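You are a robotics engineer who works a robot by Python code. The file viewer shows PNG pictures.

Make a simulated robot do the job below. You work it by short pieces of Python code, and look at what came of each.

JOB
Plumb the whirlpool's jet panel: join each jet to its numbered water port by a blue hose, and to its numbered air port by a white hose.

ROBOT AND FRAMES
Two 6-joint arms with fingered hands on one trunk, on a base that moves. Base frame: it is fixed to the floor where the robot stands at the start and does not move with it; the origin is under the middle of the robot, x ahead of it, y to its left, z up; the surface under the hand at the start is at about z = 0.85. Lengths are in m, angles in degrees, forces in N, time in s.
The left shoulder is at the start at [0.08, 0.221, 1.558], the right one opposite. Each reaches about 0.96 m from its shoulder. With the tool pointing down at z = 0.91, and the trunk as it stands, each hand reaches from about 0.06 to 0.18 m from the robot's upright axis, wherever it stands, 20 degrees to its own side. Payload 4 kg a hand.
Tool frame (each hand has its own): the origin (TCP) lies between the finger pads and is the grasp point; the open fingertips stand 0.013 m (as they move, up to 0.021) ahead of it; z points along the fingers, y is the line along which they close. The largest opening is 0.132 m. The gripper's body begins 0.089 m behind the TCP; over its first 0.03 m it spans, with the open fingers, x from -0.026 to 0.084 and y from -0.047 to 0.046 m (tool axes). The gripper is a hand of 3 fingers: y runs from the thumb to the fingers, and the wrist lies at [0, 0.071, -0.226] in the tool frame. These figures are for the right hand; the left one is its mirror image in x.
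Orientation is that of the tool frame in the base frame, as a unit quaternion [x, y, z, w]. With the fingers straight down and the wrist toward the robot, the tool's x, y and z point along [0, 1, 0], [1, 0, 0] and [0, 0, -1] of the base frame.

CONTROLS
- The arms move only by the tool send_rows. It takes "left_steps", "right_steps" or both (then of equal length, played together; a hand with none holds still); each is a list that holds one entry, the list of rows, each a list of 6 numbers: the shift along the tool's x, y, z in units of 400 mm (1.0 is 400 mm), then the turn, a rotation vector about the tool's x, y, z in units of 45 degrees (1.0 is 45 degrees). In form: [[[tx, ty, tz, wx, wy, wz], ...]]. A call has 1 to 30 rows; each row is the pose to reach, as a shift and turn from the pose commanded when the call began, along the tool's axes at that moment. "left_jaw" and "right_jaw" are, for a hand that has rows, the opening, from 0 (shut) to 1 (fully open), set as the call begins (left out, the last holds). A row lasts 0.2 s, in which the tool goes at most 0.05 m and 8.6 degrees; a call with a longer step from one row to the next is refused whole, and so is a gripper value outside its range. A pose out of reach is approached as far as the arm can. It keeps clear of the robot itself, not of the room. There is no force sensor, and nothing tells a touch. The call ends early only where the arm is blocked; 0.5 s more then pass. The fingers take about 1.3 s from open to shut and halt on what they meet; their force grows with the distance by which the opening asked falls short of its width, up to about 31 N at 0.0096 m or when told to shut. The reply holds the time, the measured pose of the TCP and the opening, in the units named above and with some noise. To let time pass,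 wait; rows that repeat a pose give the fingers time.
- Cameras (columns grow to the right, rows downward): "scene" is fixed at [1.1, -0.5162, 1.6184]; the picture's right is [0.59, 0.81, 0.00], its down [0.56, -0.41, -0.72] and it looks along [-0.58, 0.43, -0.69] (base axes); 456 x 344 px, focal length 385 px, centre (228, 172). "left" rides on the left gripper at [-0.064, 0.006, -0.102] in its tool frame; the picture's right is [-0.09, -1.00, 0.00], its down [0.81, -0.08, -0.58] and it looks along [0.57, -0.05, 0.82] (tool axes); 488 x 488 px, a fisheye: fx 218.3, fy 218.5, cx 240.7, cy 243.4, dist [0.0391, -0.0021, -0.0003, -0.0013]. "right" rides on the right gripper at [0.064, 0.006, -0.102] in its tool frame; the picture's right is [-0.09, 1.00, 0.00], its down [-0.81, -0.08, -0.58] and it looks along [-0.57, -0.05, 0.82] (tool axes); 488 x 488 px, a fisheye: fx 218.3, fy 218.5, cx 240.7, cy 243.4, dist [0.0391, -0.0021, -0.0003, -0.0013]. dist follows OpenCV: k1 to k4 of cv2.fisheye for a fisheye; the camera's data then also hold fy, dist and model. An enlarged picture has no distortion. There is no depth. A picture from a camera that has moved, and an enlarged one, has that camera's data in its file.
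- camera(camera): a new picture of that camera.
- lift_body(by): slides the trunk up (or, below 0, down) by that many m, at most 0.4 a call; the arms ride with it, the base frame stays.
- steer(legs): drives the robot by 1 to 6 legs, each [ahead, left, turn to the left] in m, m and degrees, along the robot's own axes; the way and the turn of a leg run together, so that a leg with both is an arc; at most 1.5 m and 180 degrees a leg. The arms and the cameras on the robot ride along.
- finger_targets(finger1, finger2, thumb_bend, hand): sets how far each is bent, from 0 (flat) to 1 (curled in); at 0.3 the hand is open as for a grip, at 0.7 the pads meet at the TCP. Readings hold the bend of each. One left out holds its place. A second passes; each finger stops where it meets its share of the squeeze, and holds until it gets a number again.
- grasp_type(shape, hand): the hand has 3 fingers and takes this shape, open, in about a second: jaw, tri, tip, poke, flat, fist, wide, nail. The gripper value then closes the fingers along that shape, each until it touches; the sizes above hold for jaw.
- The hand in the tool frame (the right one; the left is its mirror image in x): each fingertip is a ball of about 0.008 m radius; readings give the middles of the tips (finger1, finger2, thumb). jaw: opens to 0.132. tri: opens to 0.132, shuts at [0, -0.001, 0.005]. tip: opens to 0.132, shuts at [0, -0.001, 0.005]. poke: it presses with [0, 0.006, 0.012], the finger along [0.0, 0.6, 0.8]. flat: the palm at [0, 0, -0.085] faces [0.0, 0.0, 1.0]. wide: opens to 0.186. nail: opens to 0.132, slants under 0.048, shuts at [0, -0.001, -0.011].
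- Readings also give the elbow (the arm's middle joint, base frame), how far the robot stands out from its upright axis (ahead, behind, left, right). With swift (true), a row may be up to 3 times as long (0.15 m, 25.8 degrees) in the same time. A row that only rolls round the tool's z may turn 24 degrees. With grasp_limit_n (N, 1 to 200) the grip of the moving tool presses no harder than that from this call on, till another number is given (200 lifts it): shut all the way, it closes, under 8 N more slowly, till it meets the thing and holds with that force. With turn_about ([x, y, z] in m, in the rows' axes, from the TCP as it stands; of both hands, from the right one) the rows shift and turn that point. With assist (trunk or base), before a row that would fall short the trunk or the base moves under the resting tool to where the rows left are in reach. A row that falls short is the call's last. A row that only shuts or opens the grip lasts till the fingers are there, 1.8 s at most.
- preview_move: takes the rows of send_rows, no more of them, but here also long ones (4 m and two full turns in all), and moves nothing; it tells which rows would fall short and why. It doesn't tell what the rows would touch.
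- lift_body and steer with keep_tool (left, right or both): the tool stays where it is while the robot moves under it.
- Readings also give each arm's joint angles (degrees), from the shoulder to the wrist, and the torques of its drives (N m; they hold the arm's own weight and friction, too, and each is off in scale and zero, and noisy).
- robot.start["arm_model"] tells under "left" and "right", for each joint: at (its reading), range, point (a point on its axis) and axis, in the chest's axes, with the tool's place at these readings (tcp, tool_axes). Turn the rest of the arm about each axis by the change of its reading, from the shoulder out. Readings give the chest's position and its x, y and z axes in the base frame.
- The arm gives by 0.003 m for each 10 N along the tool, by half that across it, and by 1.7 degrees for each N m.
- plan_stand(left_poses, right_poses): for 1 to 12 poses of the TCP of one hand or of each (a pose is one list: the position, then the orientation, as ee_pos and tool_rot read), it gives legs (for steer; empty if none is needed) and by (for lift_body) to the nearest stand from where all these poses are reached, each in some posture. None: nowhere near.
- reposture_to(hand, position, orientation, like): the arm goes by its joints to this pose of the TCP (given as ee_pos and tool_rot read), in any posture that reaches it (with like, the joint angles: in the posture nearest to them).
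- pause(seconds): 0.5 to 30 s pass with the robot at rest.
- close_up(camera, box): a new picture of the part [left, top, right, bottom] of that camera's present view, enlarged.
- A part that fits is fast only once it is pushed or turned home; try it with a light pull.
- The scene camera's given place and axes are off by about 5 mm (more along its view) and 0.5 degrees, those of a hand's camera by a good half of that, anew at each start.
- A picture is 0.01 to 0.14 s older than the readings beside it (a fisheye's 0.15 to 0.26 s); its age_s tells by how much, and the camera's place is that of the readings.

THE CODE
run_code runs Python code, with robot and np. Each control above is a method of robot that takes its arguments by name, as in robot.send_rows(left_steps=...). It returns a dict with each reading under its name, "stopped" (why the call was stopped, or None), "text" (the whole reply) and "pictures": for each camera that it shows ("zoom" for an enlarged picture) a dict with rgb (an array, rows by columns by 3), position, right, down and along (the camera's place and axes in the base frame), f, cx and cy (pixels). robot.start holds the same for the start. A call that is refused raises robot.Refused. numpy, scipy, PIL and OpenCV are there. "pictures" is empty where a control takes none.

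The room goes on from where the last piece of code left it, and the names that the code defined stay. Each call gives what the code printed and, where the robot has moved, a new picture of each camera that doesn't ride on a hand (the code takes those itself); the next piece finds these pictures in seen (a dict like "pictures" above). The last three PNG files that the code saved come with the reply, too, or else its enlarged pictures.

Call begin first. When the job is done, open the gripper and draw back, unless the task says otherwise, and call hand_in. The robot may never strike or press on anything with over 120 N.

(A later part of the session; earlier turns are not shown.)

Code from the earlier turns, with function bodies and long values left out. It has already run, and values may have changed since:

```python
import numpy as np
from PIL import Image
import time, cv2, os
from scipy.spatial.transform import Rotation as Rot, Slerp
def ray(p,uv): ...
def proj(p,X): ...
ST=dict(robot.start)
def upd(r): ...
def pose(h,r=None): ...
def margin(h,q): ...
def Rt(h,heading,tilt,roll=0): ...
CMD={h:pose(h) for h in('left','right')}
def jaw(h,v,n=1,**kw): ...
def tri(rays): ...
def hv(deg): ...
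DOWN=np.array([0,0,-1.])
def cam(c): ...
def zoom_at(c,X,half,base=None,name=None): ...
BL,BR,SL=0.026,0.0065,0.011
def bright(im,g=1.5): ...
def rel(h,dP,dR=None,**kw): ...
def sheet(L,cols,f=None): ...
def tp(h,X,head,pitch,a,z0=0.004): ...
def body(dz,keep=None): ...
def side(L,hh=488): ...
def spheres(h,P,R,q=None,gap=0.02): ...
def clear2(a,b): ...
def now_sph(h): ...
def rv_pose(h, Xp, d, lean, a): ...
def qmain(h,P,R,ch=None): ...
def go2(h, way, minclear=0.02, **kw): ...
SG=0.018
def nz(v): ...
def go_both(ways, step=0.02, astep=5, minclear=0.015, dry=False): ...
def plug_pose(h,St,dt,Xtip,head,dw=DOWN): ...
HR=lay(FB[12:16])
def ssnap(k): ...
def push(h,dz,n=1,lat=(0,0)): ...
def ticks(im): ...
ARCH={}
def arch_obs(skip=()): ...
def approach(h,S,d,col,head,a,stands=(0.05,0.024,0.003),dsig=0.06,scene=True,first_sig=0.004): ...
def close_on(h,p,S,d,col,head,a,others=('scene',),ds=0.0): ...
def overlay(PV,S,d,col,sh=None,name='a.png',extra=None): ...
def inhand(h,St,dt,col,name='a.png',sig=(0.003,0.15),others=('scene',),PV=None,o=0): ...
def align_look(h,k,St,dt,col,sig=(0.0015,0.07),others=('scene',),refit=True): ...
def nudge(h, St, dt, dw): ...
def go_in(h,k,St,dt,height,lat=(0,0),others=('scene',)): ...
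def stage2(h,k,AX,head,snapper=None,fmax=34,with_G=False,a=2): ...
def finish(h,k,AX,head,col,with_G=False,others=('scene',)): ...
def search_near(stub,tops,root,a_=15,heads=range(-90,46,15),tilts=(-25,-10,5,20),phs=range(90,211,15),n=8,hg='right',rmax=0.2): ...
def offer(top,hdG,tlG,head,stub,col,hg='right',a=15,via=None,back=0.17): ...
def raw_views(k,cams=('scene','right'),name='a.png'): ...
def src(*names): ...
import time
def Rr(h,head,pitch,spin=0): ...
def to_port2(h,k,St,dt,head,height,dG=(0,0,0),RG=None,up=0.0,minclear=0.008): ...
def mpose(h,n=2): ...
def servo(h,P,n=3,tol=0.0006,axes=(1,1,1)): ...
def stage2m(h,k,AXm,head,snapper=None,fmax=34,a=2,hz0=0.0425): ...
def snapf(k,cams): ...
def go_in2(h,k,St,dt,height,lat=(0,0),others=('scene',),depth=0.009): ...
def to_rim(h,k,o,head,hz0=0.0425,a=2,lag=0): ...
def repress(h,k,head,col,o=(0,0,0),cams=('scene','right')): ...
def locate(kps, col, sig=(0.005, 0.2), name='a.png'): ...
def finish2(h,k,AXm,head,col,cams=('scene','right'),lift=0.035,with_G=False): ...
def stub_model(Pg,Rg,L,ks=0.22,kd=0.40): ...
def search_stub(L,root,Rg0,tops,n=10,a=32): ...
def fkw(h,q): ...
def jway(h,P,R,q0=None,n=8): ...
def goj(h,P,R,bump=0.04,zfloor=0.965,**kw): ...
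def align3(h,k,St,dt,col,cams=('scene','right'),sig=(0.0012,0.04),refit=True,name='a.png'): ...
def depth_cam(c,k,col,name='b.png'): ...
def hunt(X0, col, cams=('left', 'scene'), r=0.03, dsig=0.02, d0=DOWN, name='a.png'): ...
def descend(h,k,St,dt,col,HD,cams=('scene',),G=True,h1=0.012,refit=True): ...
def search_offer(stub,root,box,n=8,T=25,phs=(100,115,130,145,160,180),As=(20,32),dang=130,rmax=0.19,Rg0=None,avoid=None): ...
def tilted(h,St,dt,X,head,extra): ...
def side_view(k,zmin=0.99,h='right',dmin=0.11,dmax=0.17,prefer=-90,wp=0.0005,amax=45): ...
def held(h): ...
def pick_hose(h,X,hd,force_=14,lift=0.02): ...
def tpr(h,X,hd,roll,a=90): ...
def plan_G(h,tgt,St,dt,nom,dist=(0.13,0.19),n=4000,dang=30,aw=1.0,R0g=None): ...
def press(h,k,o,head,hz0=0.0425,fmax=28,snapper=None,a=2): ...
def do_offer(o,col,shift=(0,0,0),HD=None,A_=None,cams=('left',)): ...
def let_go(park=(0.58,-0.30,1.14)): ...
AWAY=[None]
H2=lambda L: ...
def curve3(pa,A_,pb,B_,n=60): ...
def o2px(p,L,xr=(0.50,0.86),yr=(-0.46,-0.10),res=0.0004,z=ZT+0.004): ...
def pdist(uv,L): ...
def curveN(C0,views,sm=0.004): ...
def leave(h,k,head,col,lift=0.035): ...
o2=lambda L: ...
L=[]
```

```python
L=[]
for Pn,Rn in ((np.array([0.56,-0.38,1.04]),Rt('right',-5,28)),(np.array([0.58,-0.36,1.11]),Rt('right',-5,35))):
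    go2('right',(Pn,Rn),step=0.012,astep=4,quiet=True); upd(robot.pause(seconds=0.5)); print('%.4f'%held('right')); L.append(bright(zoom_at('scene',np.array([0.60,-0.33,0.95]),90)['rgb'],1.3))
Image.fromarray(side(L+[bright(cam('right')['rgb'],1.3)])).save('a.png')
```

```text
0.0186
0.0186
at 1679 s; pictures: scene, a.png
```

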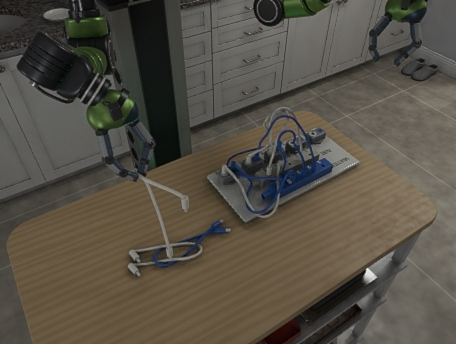

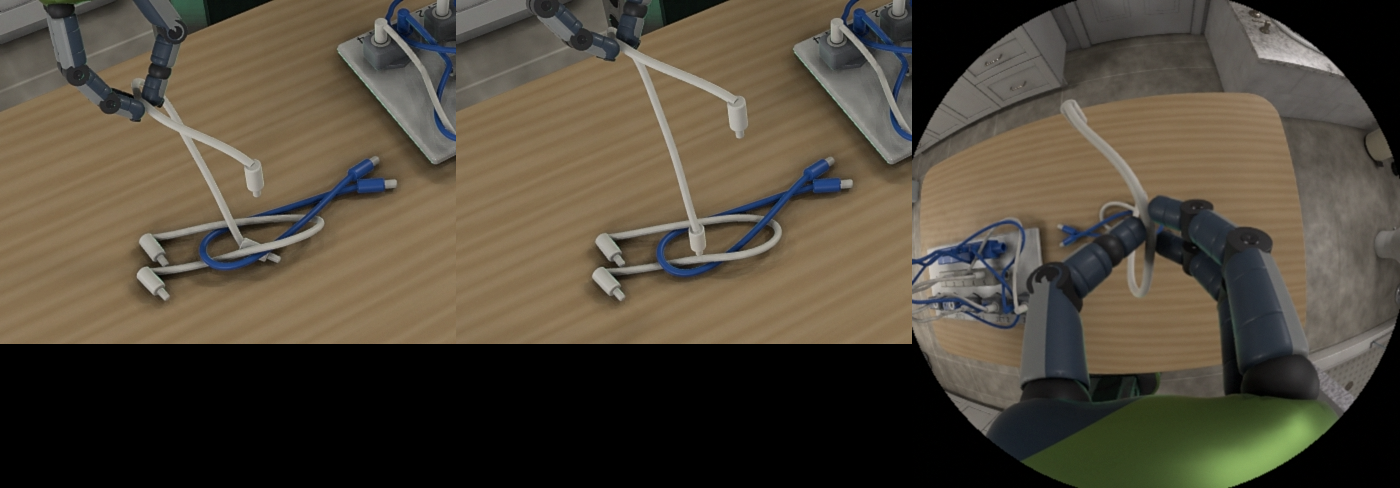

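```python
print(CMD['left'][0]); go2('left',tp('left',[0.65,0.30,1.05],114,90,35),step=0.025)
way=[(np.array([0.62,-0.30,1.22]),Rt('right',-5,40)),(np.array([0.65,-0.16,1.30]),Rt('right',5,50)),(np.array([0.65,-0.02,1.30]),Rt('right',25,50)),(np.array([0.62,0.10,1.25]),Rt('right',42,50))]
for w in way: print(np.round(qmain('right',*w)),margin('right',qmain('right',*w)))
go2('right',way,step=0.02,astep=4); upd(robot.pause(seconds=1.5)); print('%.4f'%held('right'))
Pg,Rg=pose('right'); X0=Pg+[0.03,0.03,-0.18]
pl=zoom_at('left',X0,110); s2=zoom_at('scene',Pg+[0.02,0.02,-0.09],60)
Image.fromarray(side([ticks(bright(pl['rgb'],1.3)),ticks(bright(s2['rgb'],1.3))])).save('a.png')
```

```text
[0.63   0.2927 1.1637]
left at [0.6488 0.3018 1.0532] err mm [-0.3 -0.3 -0.1] ang 0.3 gap 0.0333 q [  21.   17.   92.   27.  -65. -165.]
[  19.   19.    0.  119.   50. -103.   88.] 12.486562592773325
[  4.  24.   0. 122.  47. -98.  91.] 16.985806621621677
[ -8.  28.   0. 114.  53. -99.  84.] 15.77081767670309
[-18.  27.   0. 105.  56. -97.  73.] 17.976317582153072
right at [0.6227 0.1026 1.2494] err mm [ 2.7  2.6 -0.6] ang 0.2 gap 0.0014 q [-18.  27. 106.  56. -97.  74.]
0.0186
at 1691 s; pictures: scene, a.png
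```

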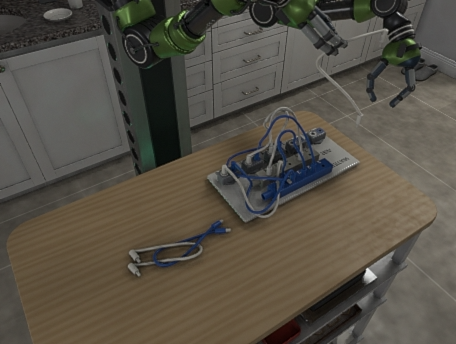

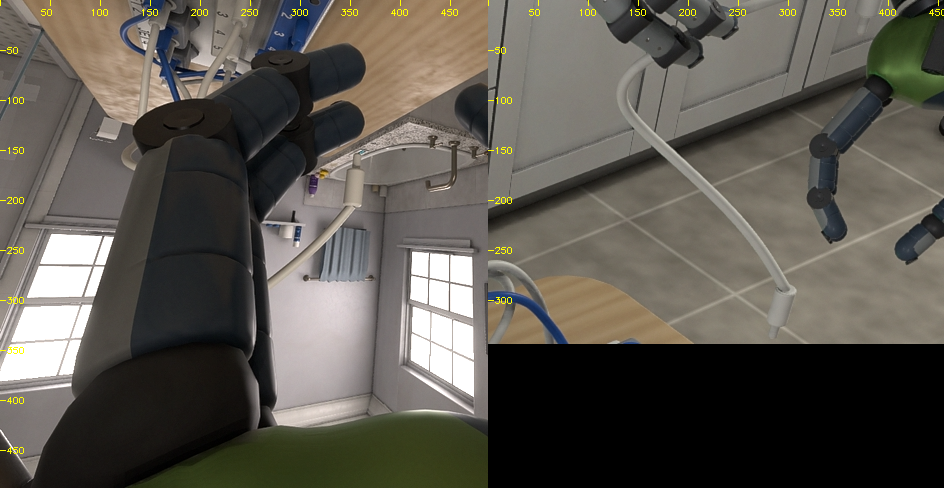

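```python
top=tri([ray(pl,(353,206)),ray(s2,(298,289))]); print(top, top[0]-Pg)
Cc=curve3(pl,[(353,206),(325,237),(295,263),(270,286)],s2,[(298,289),(270,245),(240,210),(205,180)],n=30); print(np.round(Cc-top[0],3).tolist())
col='w'; S,d=hunt(top[0]-[0,0,BL],col,r=0.008)
print(np.round(np.array(ST['left_joint angles'])))
```

```text
(array([0.6783, 0.1713, 1.0762]), [0.5, 0.5]) [ 0.0557  0.0691 -0.1731]
[[-0.0, -0.001, 0.001], [-0.006, -0.006, 0.01], [-0.013, -0.011, 0.021], [-0.021, -0.015, 0.03], [-0.028, -0.021, 0.039], [-0.036, -0.027, 0.048], [-0.042, -0.037, 0.057], [-0.045, -0.046, 0.062]]
S [0.6781 0.171  1.0508] d [-0.     -0.0024 -1.    ] [0.53 0.36] from G [ 0.0555  0.0688 -0.1985]
[  21.   17.    0.   92.   27.  -65. -165.]
at 1691 s; pictures: a.png
```

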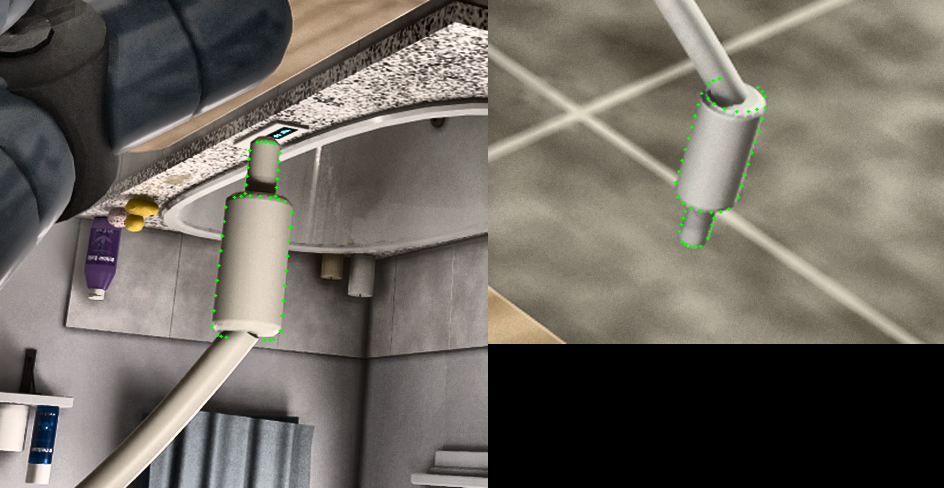

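```python
Pn,Rn=np.array([0.615,0.075,1.235]),Rt('right',60,52); q=qmain('right',Pn,Rn); print(np.round(q),margin('right',q))
go2('right',(Pn,Rn),step=0.012,astep=3); upd(robot.pause(seconds=2))
Pg,Rg=pose('right')
S,d=hunt(Pg+[0.032,0.084,-0.197],col,r=0.016)
HD=102; A_=34
P,R=rv_pose('left',S-SG*d,d,hv(HD),A_); q=qmain('left',P,R); print(np.round(q),margin('left',q),clear2(spheres('left',P,R,q,0.03),now_sph('right')))
s2=zoom_at('scene',Pg+[0.02,0.05,-0.08],65); Image.fromarray(ticks(bright(s2['rgb'],1.3))).save('b.png')
```

```text
[ -12.   30.    0.   96.   69. -110.   57.] 5.2592199539225675
right at [0.6153 0.075  1.2345] err mm [ 0.3  0.  -0.5] ang 0.4 gap 0.0014 q [ -12.   30.   97.   69. -110.   58.]
S [0.6411 0.1704 1.0292] d [-0.0068 -0.0081 -0.9999] [0.19 0.35] from G [ 0.025   0.0961 -0.2046]
[   8.   16.    0.   93.   25.  -65. -164.] 8.00496964300038 0.12461849596312664
at 1695 s; pictures: scene, a.png, b.png
```

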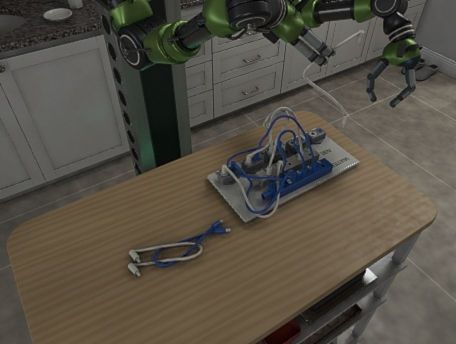

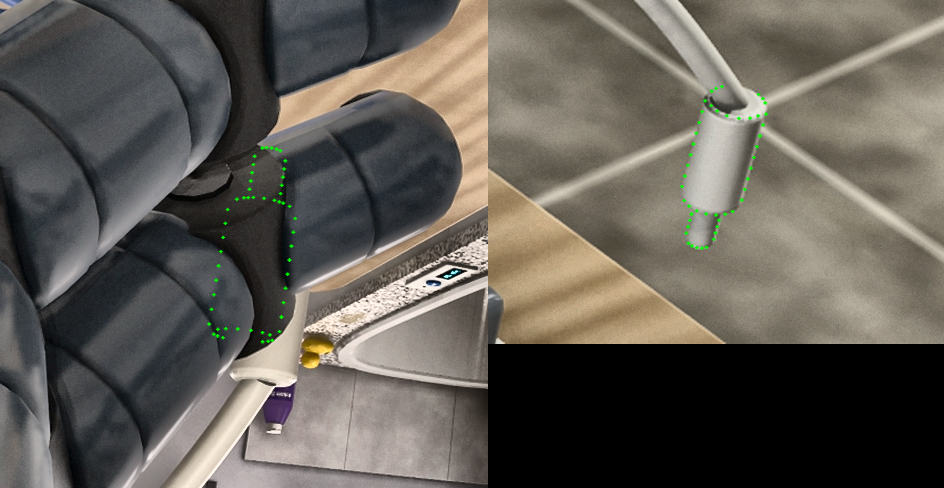

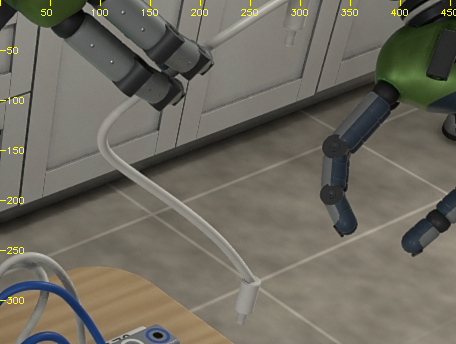

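```python
S0=S+0.010*nz(s2['position']-S); HD=105
P,R=rv_pose('left',S0-SG*DOWN,DOWN,hv(HD),A_)
go2('left',(P+0.065*hv(HD),R),step=0.02,jaw=0.25); upd(robot.pause(seconds=0.8))
S,d=hunt(S0,col,r=0.012)
S,d,p=approach('left',S,d,col,HD,A_,stands=(0.035,0.016,0.003),dsig=0.02)
```

```text
left at [0.6297 0.2289 1.0552] err mm [-1.9 -0.6 -1.1] ang 0.3 gap 0.0333 q [  14.   14.   97.   27.  -68. -167.]
S [0.6475 0.1637 1.0353] d [ 0.0006 -0.0029 -1.    ] [0.64 0.32] from G [ 0.0314  0.0896 -0.1984]
0.035 [0.6468 0.1612 1.0345] [ 0. -0. -1.] moved [-0.7 -2.5 -0.7] [0.67 0.38]
0.016 [0.6474 0.161  1.0345] [-0.  0. -1.] moved [ 0.6 -0.2 -0.1] [0.69 0.38 0.67]
0.003 [0.6473 0.1606 1.0351] [ 0.    0.01 -1.  ] moved [-0.  -0.4  0.6] [0.68 0.4  0.69]
in tool (array([0.0015, 0.0036, 0.0056]), array([-0.5601,  0.003 ,  0.8284]))
at 1703 s; pictures: scene, a.png
```

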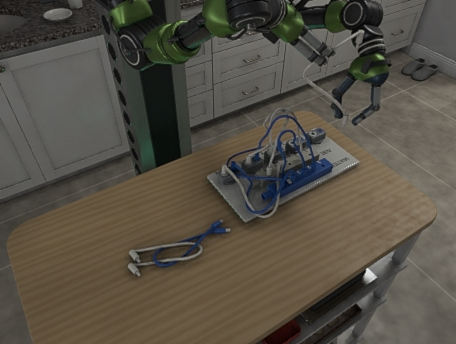

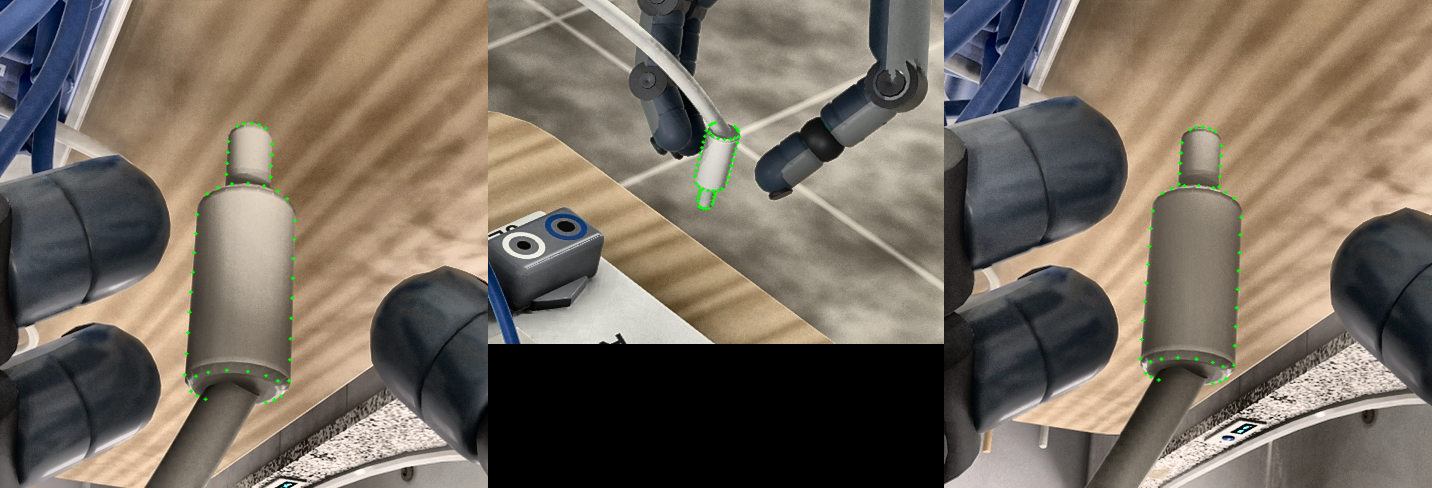

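```python
St,dt,PV=close_on('left',p,S,d,col,HD,A_,ds=0)
k='A1'; HD=104
tgt=plug_pose('left',St,dt,HR[k],HD); q=qmain('left',*tgt); print(np.round(q),margin('left',q))
ARCH['W3']=np.array([HR['W3'],HR['W3']+[0,0,0.026],[0.62,0.05,0.97],[0.61,0.02,1.01],[0.61,0.0,1.045],[0.60,-0.015,1.02],[0.60,0.0,0.97],[0.60,0.01,0.92]])
g=plan_G('left',tgt,St,dt,nom=(-0.01,-0.06,0.19),dist=(0.185,0.205),dang=20,R0g=Rt('right',55,50))
```

```text
[[-0.012, 0.0091, 0.0046], [0.0119, 0.0121, 0.0055], [-0.0003, -0.0097, 0.0038]] 0.0025
in hand: shoulder [-4.   2.3 21. ] dir [-0.292 -0.116  0.949] tip [-7.5  0.9 32.4] a 17 s 17.2 q [0.5  0.31] sh [array([-0.7, -1.1, -0. ])]
[  -3.   10.    0.   87.    5.  -60. -159.] 12.817981837803018
G (array([-0.001, -0.071,  0.178]), array([1., 5., 1.]), np.float64(0.053), np.float64(0.033)) [0.578 0.069 1.109]
at 1707 s; pictures: scene, a.png
```

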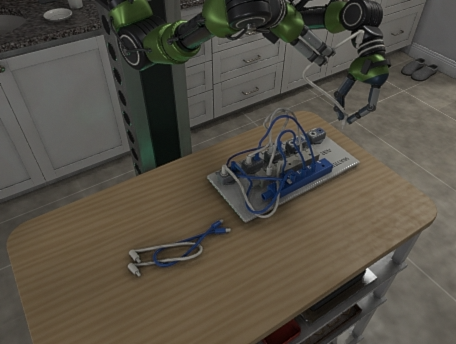

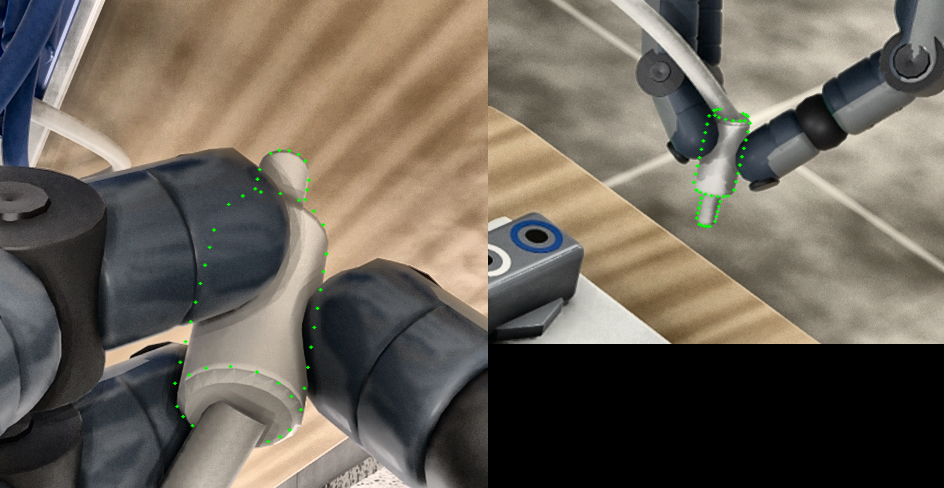

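```python
top=tgt[0]+tgt[1]@(St-BL*dt)
best=[]
for hd in (25,35,45):
    for tl in (35,42,50):
        g=(top+[-0.015,-0.055,0.188],Rt('right',hd,tl)); qg=qmain('right',*g); qg2=qmain('right',g[0]+[0,0,0.06],g[1])
        if qg is None or qg2 is None: continue
        print(hd,tl,round(margin('right',qg)),round(margin('right',qg2)),'%.3f'%clear2(spheres('left',*tgt,q,0.01),spheres('right',*g,qg,0)),'%.3f'%clear2(spheres('right',*g,qg,0),arch_obs()))
```

```text
25 35 28 20 0.006 0.048
25 42 34 27 0.008 0.047
25 50 35 29 0.010 0.047
35 35 21 15 0.014 0.047
35 42 27 20 0.016 0.047
35 50 34 27 0.019 0.047
45 35 14 8 0.022 0.047
45 42 19 13 0.025 0.047
45 50 25 20 0.028 0.047
at 1707 s; pictures: none, as the robot has not moved
```

```python
g=(top+[-0.005,-0.065,0.186],Rt('right',45,45))
t1=plug_pose('left',St,dt,HR[k]+[0.02,0.03,0.075],HD); t2=plug_pose('left',St,dt,HR[k]+[0.0,0.004,0.035],HD)
go_both([{'left':t1,'right':(g[0]+[0.02,0.025,0.075],g[1])},{'left':t2,'right':(g[0]+[0,0.004,0.035],g[1])}],step=0.012,astep=4); upd(robot.pause(seconds=1.0))
print('%.4f'%held('right'))
St,dt,PV=inhand('left',St,dt,col)
Image.fromarray(side([bright(cam('left')['rgb'],1.3),bright(zoom_at('scene',np.array([0.59,0.12,1.02]),65)['rgb'],1.3)])).save('b.png')
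```

```text
both: rows 11 clear 0.035 margin 7 {'left': [-2.0, 10.0, 92.0, 5.0, -66.0, -159.0], 'right': [-18.0, 16.0, 106.0, 56.0, -98.0, 66.0]}
0.0186
in hand: shoulder [-3.3  2.8 20.8] dir [-0.28  -0.076  0.957] tip [-6.6  1.9 32.3] a 16 s 16.8 q [0.46 0.5 ] sh [array([-1.3, -0.7,  0.6])]
at 1711 s; pictures: scene, a.png, b.png
```

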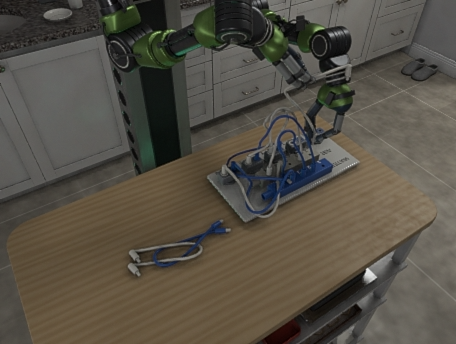

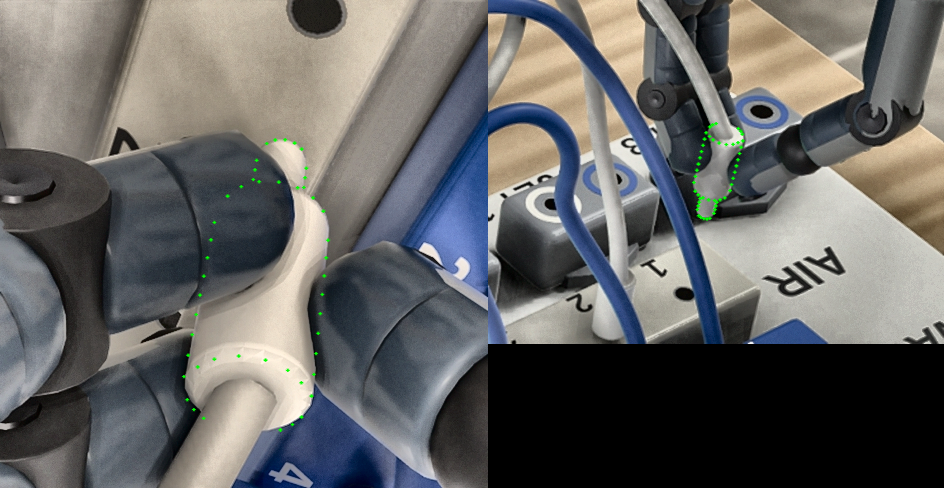

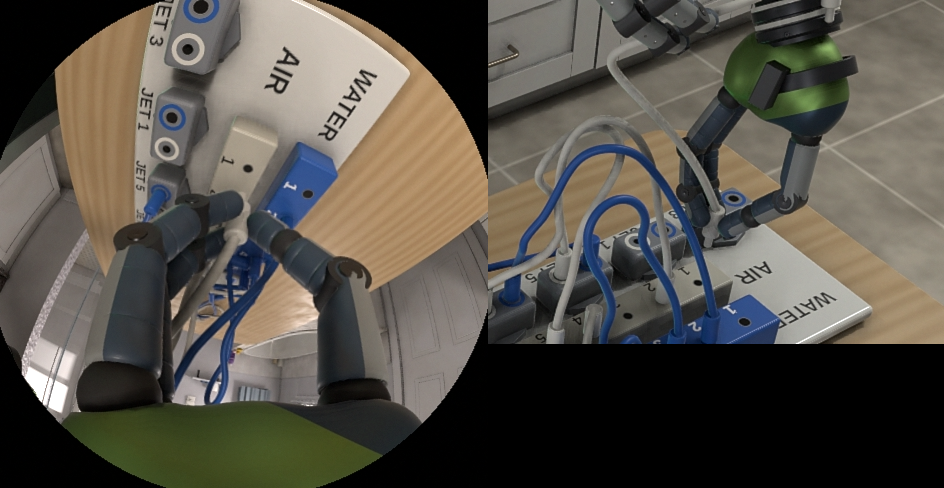

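```python
err,d=descend('left',k,St,dt,col,HD,cams=('scene',),G=True)
```

```text
both: rows 3 clear 0.035 margin 13 {'left': [-4.0, 9.0, 89.0, 3.0, -60.0, -158.0], 'right': [-16.0, 13.0, 105.0, 57.0, -95.0, 60.0]}
[('left', [0.9, -0.3, 0.9], 2, True), ('scene', [-0.1, -0.0, -0.1], 4, True)]
tip-hole: kinematic [ 0.8  0.2 12.6] fitted [ 0.8 -0.1 12.4] tilt [-0.4 -0.6] [0.49 0.27]
both: rows 2 clear 0.035 margin 14 {'left': [-4.0, 8.0, 89.0, 2.0, -58.0, -158.0], 'right': [-16.0, 12.0, 104.0, 57.0, -94.0, 58.0]}
[('left', [0.7, -0.7, 1.0], 1, False), ('scene', [-0.4, 0.1, -0.1], 4, False)]
tip-hole: kinematic [ 1.2 -0.6  3.8] fitted [ 1.  -0.9  3.3] tilt [-0.5  0.5] [0.48 0.28]
at 1715 s; pictures: scene, c.png, a.png, b.png
```

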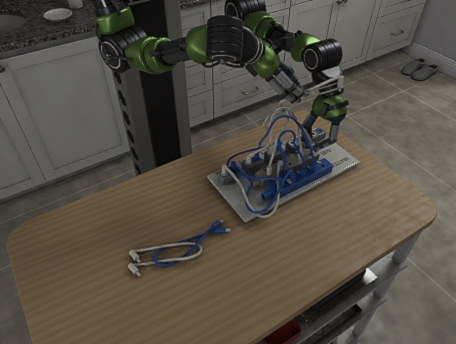

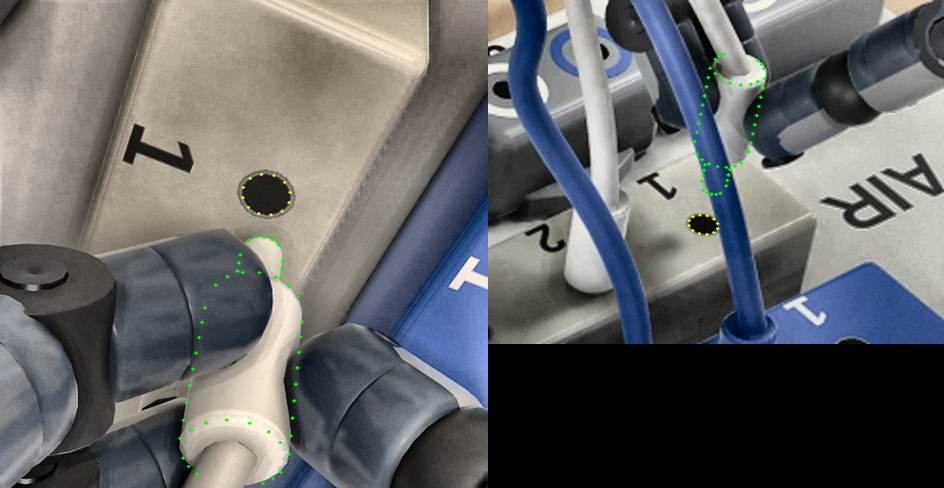

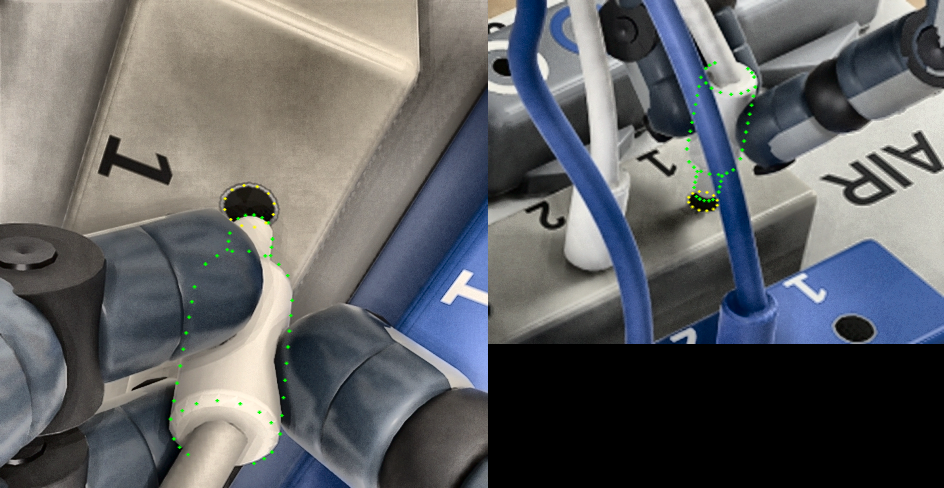

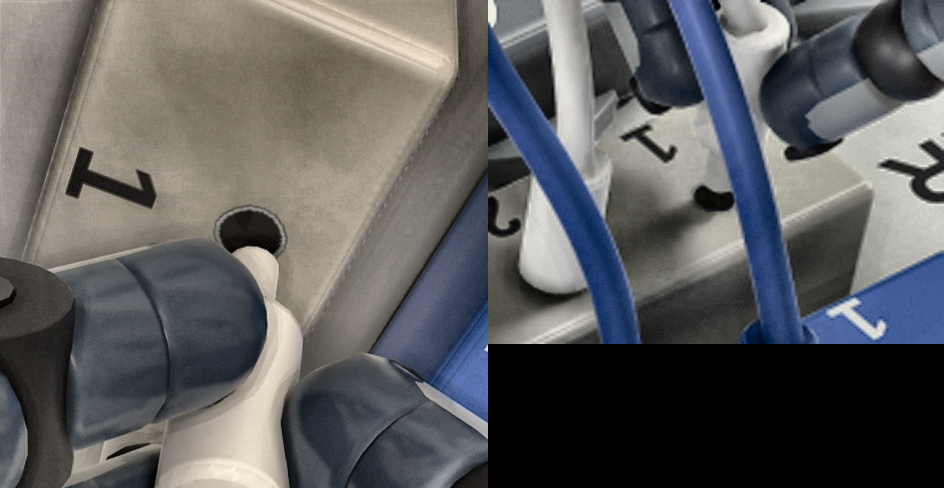

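```python
AXm=go_in2('left',k,St,dt,0.0033,lat=(-0.0009,0.0009))
```

```text
stage1 (cmd, meas, F) [(1.5, -0.8, 0.2), (4.0, 2.3, 2.6), (6.5, 4.0, 3.8), (9.0, 4.7, 6.2)]
axis (measured) [2.1 0.7 2.5]
at 1720 s; pictures: scene, b.png
```

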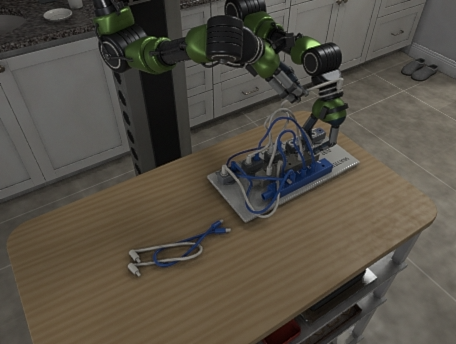

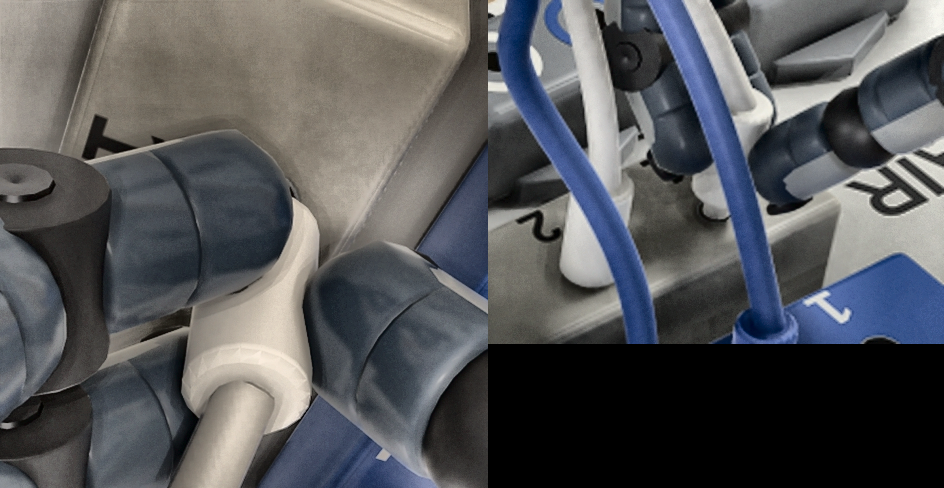

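```python
push('left',0.0025,1,(-0.0005,0)); P,R=mpose('left'); AXm=P+R@(St+0.004*dt); print(np.round((AXm-HR[k])*1000,1))
AWAY[0]=None
r=finish2('left',k,AXm,HD,'w',cams=('scene',),with_G=True); print('%.4f'%held('right'))
```

```text
[0.3 1.9 0. ]
G aside 0.04
both: rows 6 clear 0.027 margin 16 {'left': [-12.0, 10.0, 90.0, -17.0, -63.0, -151.0], 'right': [-11.0, 11.0, 101.0, 59.0, -96.0, 52.0]}
servo [ 0.6 -0.1  2.1]
press (tips above face, F, x, y) [(40.0, 7.0, 1.3, -0.6), (37.9, 9.0, 1.3, -0.6), (36.3, 10.0, -0.3, -1.1), (36.1, 15.0, 1.0, 1.1), (35.4, 17.0, 0.3, 0.6), (32.6, 18.0, 2.2, 0.1), (28.9, 16.0, -0.5, -1.0), (27.1, 19.0, -1.1, 0.3)]
A1 shoulder above face 0.2 mm tilt [ 1.2 -2.1] [0.56 0.24] ['J3a', 'J1w']
0.0178
at 1743 s; pictures: scene, b.png, a.png
```

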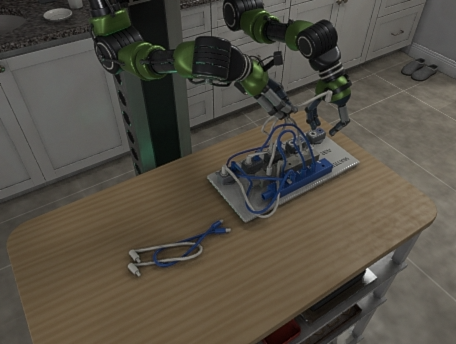

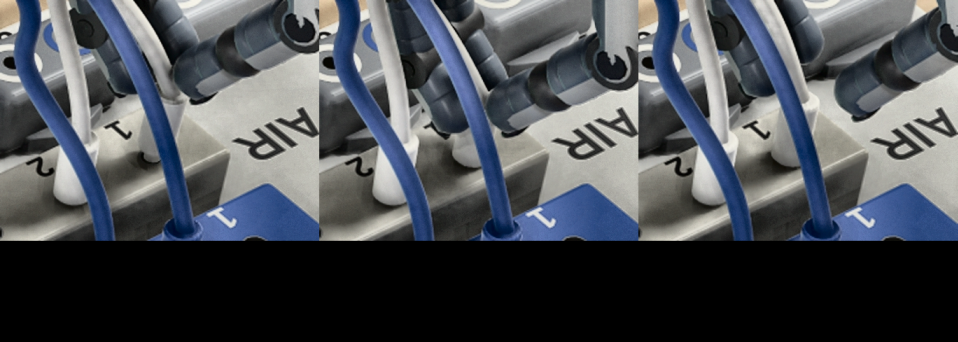

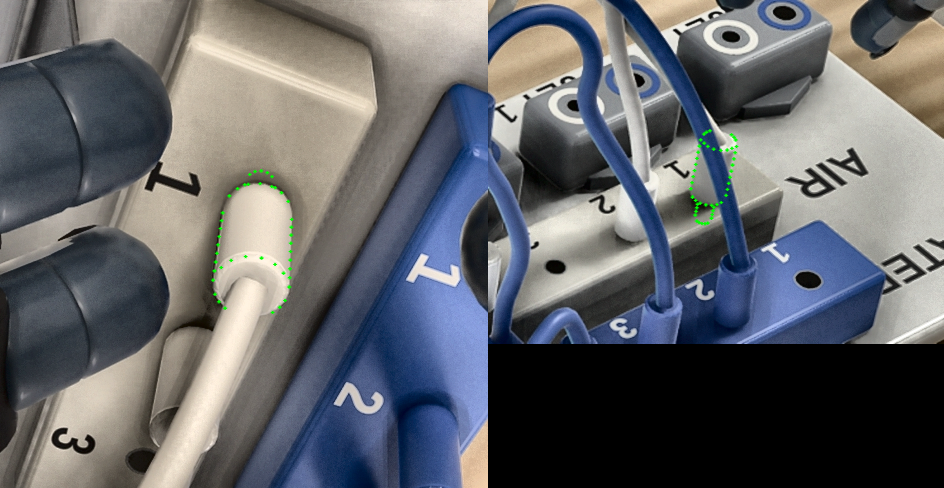

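```python
P,R=CMD['left']
go2('left',[(P+[-0.01,0.05,0.02],R),tp('left',[0.61,0.33,1.09],120,90,35)],step=0.02,minclear=0.01,jaw=0.25)
Pn,Rn=np.array([0.59,0.10,1.115]),Rt('right',48,25); q=qmain('right',Pn,Rn); print(np.round(q),margin('right',q))
go2('right',(Pn,Rn),step=0.012,astep=3); upd(robot.pause(seconds=1.5)); print('%.4f'%held('right'))
Pg,Rg=pose('right'); X0=Pg+[0.04,0.09,-0.01]
pl=zoom_at('left',X0,110); s2=zoom_at('scene',Pg+[0.02,0.04,-0.05],60)
Image.fromarray(side([ticks(bright(pl['rgb'],1.3)),ticks(bright(s2['rgb'],1.3))])).save('a.png')
```

```text
left at [0.6081 0.3325 1.0929] err mm [-0.8  0.5 -0.4] ang 0.3 gap 0.0335 q [  25.   13.  105.   24.  -72. -160.]
[ -22.   29.    0.   87.   49. -107.   74.] 7.6386746332335775
right at [0.5917 0.1006 1.1158] err mm [1.7 0.6 0.8] ang 0.4 gap 0.0016 q [ -22.   29.   88.   49. -108.   74.]
0.0178
at 1751 s; pictures: scene, a.png
```

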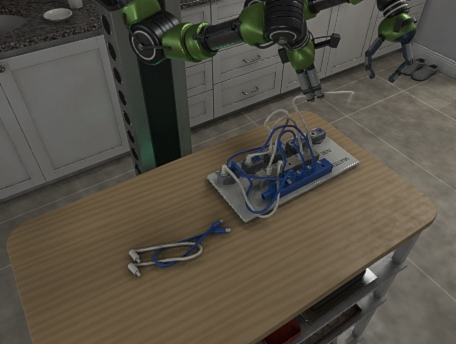

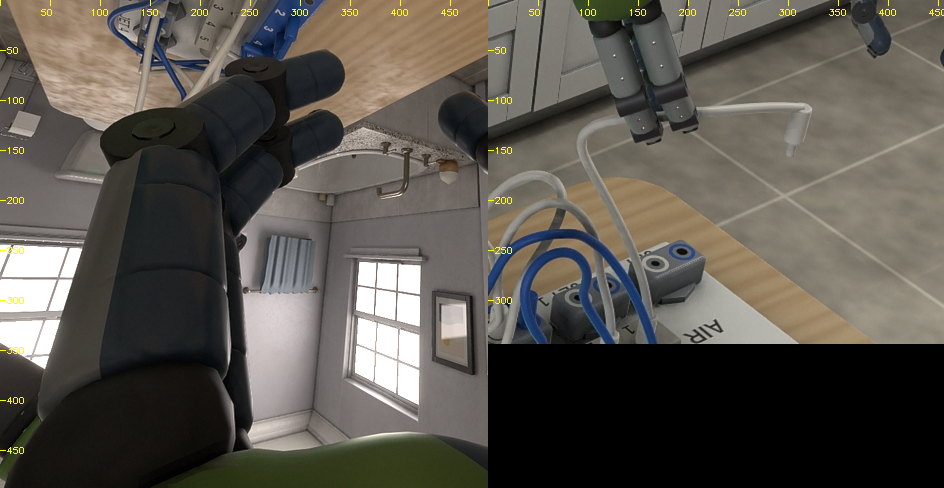

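```python
pr=zoom_at('right',Pg+[0.03,0.08,0.0],120)
Image.fromarray(ticks(bright(pr['rgb'],1.3))).save('b.png')
o_,r_=ray(s2,(311,110)); 
for z in (1.10,1.11,1.12,1.13,1.14,1.15): 
    Xt=o_+r_*(z-o_[2])/r_[2]; print(np.round(Xt,3),round(np.linalg.norm(Xt-Pg),3),np.round(proj(pr,Xt)))
```

```text
[0.625 0.191 1.1  ] 0.098 [340. 258.]
[0.634 0.177 1.11 ] 0.089 [362. 253.]
[0.643 0.163 1.12 ] 0.082 [388. 247.]
[0.652 0.149 1.13 ] 0.081 [419. 239.]
[0.662 0.135 1.14 ] 0.083 [459. 229.]
[0.671 0.122 1.15 ] 0.09 [509. 217.]
at 1751 s; pictures: b.png
```

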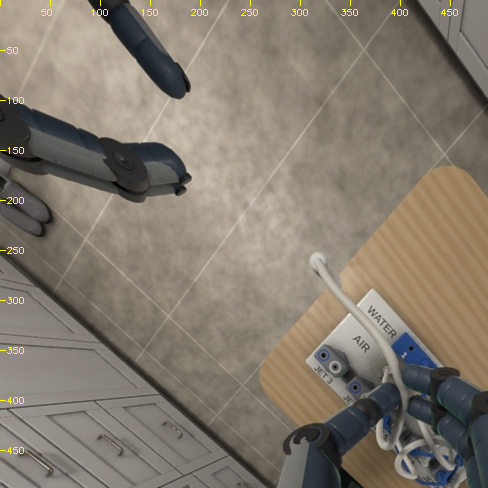

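```python
top=tri([ray(pr,(317,261)),ray(s2,(311,110))]); print(top,top[0]-Pg)
S0=top[0]-[0,0,BL]
for HD in (100,105,110,115):
    P,R=rv_pose('left',S0-SG*DOWN,DOWN,hv(HD),34); q=qmain('left',P,R); q2=qmain('left',P+0.06*hv(HD),R)
    print(HD,None if q is None else (round(margin('left',q)),'%.3f'%clear2(spheres('left',P,R,q,0.03),now_sph('right'))),None if q2 is None else round(margin('left',q2)))
print(np.degrees(np.arctan2(*(Pg-top[0])[1::-1])))
```

```text
(array([0.6139, 0.2077, 1.0882]), [0.7, 0.7]) [ 0.0233  0.108  -0.0269]
100 (4, '0.068') -2
105 (9, '0.066') 3
110 (15, '0.065') 8
115 (20, '0.064') 13
-102.17134745238768
at 1751 s; pictures: none, as the robot has not moved
```

```python
HD=108; A_=34
P,R=rv_pose('left',S0-SG*DOWN,DOWN,hv(HD),A_)
go2('left',(P+0.06*hv(HD),R),step=0.02,jaw=0.25); upd(robot.pause(seconds=0.8))
S,d=hunt(S0,col,r=0.008)
S,d,p=approach('left',S,d,col,HD,A_,stands=(0.035,0.016,0.003),dsig=0.02)
```

```text
left at [0.5959 0.2678 1.0844] err mm [-2.1 -0.2  0.8] ang 0.1 gap 0.0335 q [  20.   11.  106.   28.  -74. -166.]
S [0.6155 0.2059 1.0647] d [-0.008   0.0134 -0.9999] [0.65 0.4 ] from G [ 0.0249  0.1063 -0.0504]
0.035 [0.616  0.2068 1.0657] [-0.01  0.01 -1.  ] moved [0.5 0.9 0.9] [0.64 0.36]
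0.016 [0.615  0.2056 1.0667] [-0.01  0.   -1.  ] moved [-1.  -1.2  1.1] [0.67 0.37 0.64]
0.003 [0.6163 0.2071 1.0648] [-0. -0. -1.] moved [ 1.3  1.5 -1.9] [0.67 0.39 0.67]
in tool (array([0.0029, 0.0037, 0.0053]), array([-0.5584, -0.0027,  0.8295]))
at 1758 s; pictures: scene, a.png
```

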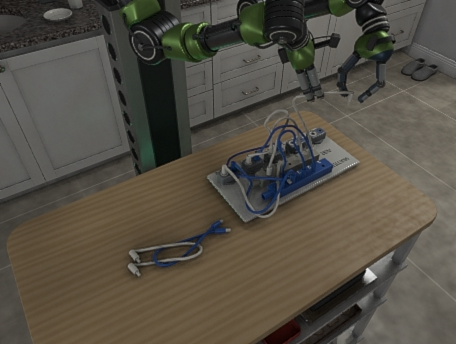

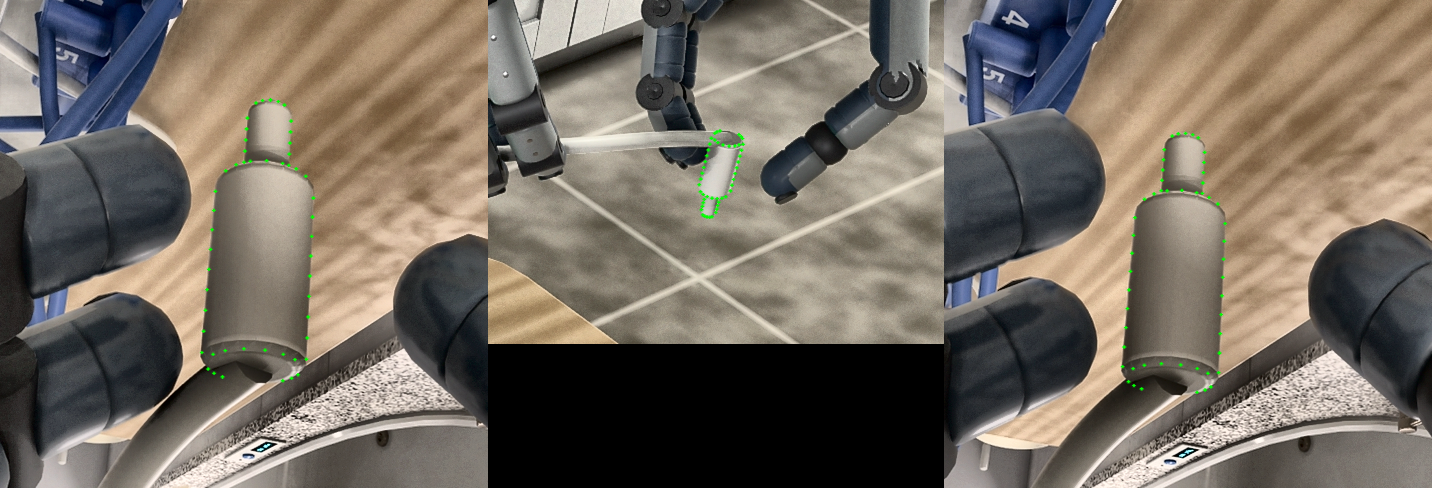

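```python
St,dt,PV=close_on('left',p,S,d,col,HD,A_,ds=0.001)
```

```text
[[-0.0124, 0.0043, 0.004], [0.0122, 0.0106, 0.0058], [0.0003, -0.0091, 0.0039]] 0.0001
in hand: shoulder [-4.   8.  19.2] dir [-0.303  0.157  0.94 ] tip [-7.6  9.8 30.4] a 18 s 15.4 q [0.29 0.31] sh [array([ 0.3,  0.2, -0.1])]
at 1762 s; pictures: scene, a.png
```

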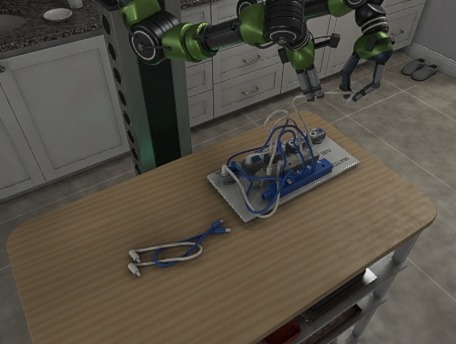

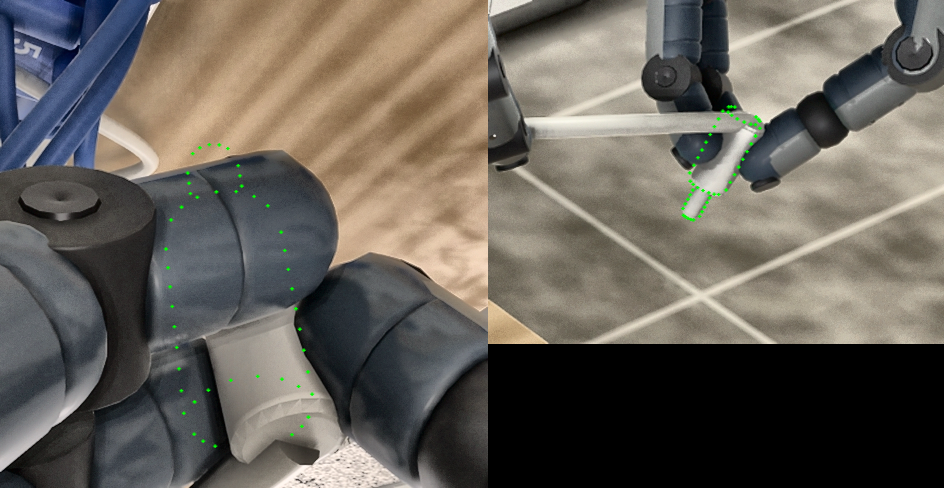

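```python
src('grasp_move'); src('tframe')
jaw('left',0.2,n=4); upd(robot.pause(seconds=1.5))
S,d,p=approach('left',S,DOWN,col,HD,38,stands=(0.012,0.003),dsig=0.04)
```

```text
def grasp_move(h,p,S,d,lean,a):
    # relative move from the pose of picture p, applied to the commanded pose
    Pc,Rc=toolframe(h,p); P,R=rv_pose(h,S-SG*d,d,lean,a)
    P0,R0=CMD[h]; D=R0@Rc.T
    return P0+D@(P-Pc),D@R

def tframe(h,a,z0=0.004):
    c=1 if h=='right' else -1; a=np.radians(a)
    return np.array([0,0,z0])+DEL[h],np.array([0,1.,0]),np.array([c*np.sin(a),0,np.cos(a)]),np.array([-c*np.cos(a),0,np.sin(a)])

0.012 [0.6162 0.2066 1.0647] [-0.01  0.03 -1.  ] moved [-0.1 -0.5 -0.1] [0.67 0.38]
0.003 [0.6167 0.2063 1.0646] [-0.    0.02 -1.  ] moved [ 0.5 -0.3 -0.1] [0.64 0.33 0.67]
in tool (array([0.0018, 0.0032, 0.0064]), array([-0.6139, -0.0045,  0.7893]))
at 1768 s; pictures: scene, a.png
```

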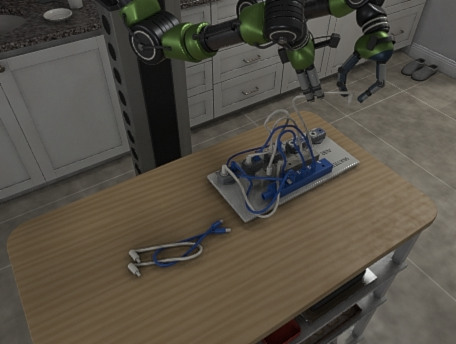

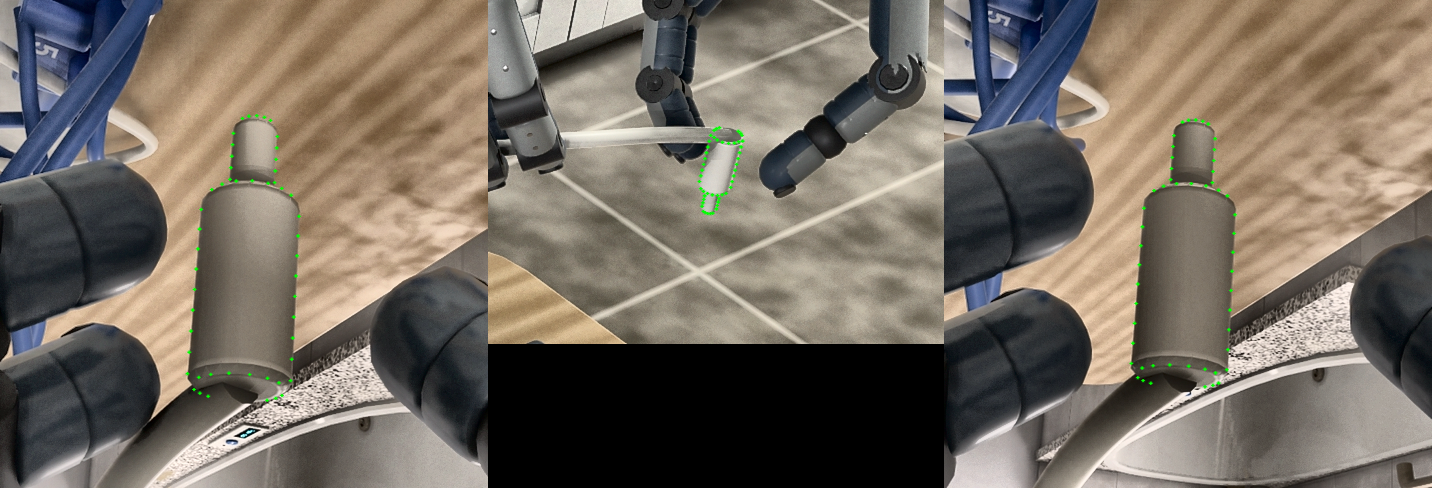

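```python
Pg,Rg=pose('right'); top=S-BL*d; stub=Rg.T@(top-Pg); print(stub)
rs=np.random.RandomState(1); out=[]; ao=arch_obs(); t0=time.time()
while time.time()-t0<1.5*10:
    rv=rs.randn(3); ang=rs.uniform(0,50); rv*=np.radians(ang)/np.linalg.norm(rv); Rn=Rot.from_rotvec(rv).as_matrix()@Rg
    tp_=rs.uniform([0.58,0.17,1.02],[0.66,0.22,1.09]); Pn=tp_-Rn@stub; v=Pn-tp_
    hd=np.degrees(np.arctan2(v[1],v[0]))%360; el=np.degrees(np.arcsin(v[2]/np.linalg.norm(v)))
    if not(268<hd<300 and el>22): continue
    teth=np.linalg.norm(Pn-0.03*Rn[:,0]-(HR['A1']+[0,0,0.026]))
    if teth>0.19: continue
    q=qmain('right',Pn,Rn)
    if q is None or margin('right',q)<5: continue
    sg=spheres('right',Pn,Rn,q,0); cg=clear2(sg,ao)
    P,R=rv_pose('left',tp_-[0,0,BL-SG],DOWN,hv(104),35); ql=qmain('left',P,R)
    if ql is None or margin('left',ql)<5: continue
    c=clear2(spheres('left',P,R,ql,0.03),sg)
    out.append((round(min(c,0.03)+min(cg,0.02)+0.0004*min(el,40)-0.0002*ang,4),np.round(tp_,3).tolist(),np.round(Pn,3).tolist(),round(ang),round(hd),round(el),np.round([c,cg,teth],3).tolist(),round(margin('right',q)),Pn,Rn))
out.sort(key=lambda o:-o[0])
for o in out[:6]: print(o[:8])
```

```text
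[ 0.0774 -0.0516  0.0627]
(np.float64(0.0558), [0.642, 0.183, 1.022], [0.659, 0.085, 1.074], 27, 280, 28, [0.074, 0.064, 0.186], 5)
(np.float64(0.055), [0.657, 0.186, 1.023], [0.67, 0.084, 1.069], 23, 277, 24, [0.073, 0.069, 0.184], 6)
(np.float64(0.0547), [0.638, 0.182, 1.032], [0.651, 0.081, 1.078], 25, 277, 24, [0.073, 0.058, 0.187], 5)
(np.float64(0.0544), [0.648, 0.179, 1.032], [0.647, 0.075, 1.075], 23, 270, 23, [0.07, 0.049, 0.184], 6)
(np.float64(0.0543), [0.655, 0.183, 1.024], [0.659, 0.085, 1.077], 35, 272, 29, [0.072, 0.05, 0.188], 5)
(np.float64(0.0542), [0.632, 0.192, 1.036], [0.634, 0.089, 1.08], 26, 271, 23, [0.071, 0.046, 0.18], 5)
at 1768 s; pictures: none, as the robot has not moved
```

```python
o=out[0]; HD=103; A_=35; top=np.array(o[1])
rel('left',0.06*hv(108),step=0.02)
P,R=rv_pose('left',top-[0,0,BL-SG],DOWN,hv(HD+3),A_)
go_both([{'left':(P+0.075*hv(HD),R),'right':(o[8],o[9])}],step=0.01,astep=3); upd(robot.pause(seconds=2)); print('%.4f'%held('right'))
S,d=hunt(top-[0,0,BL],col,r=0.016)
Image.fromarray(bright(zoom_at('scene',top+[0,-0.06,0.0],60)['rgb'],1.3)).save('b.png')
```

```text
Traceback (most recent call last):
  File "code337", line 4, in <module>
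    go_both([{'left':(P+0.075*hv(HD),R),'right':(o[8],o[9])}],step=0.01,astep=3); upd(robot.pause(seconds=2)); print('%.4f'%held('right'))
    ~~~~~~~^^^^^^^^^^^^^^^^^^^^^^^^^^^^^^^^^^^^^^^^^^^^^^^^^^^^^^^^^^^^^^^^^^^^^
  File "code69", line 17, in go_both
    if e>2e-3: raise RuntimeError('%s row %d out of reach %s'%(h,i,np.round(q[h])))
               ^^^^^^^^^^^^^^^^^^^^^^^^^^^^^^^^^^^^^^^^^^^^^^^^^^^^^^^^^^^^^^^^^^^^
RuntimeError: left row 9 out of reach [  18.   14.    0.   90.   31.  -63. -172.]
at 1770 s; pictures: scene
```

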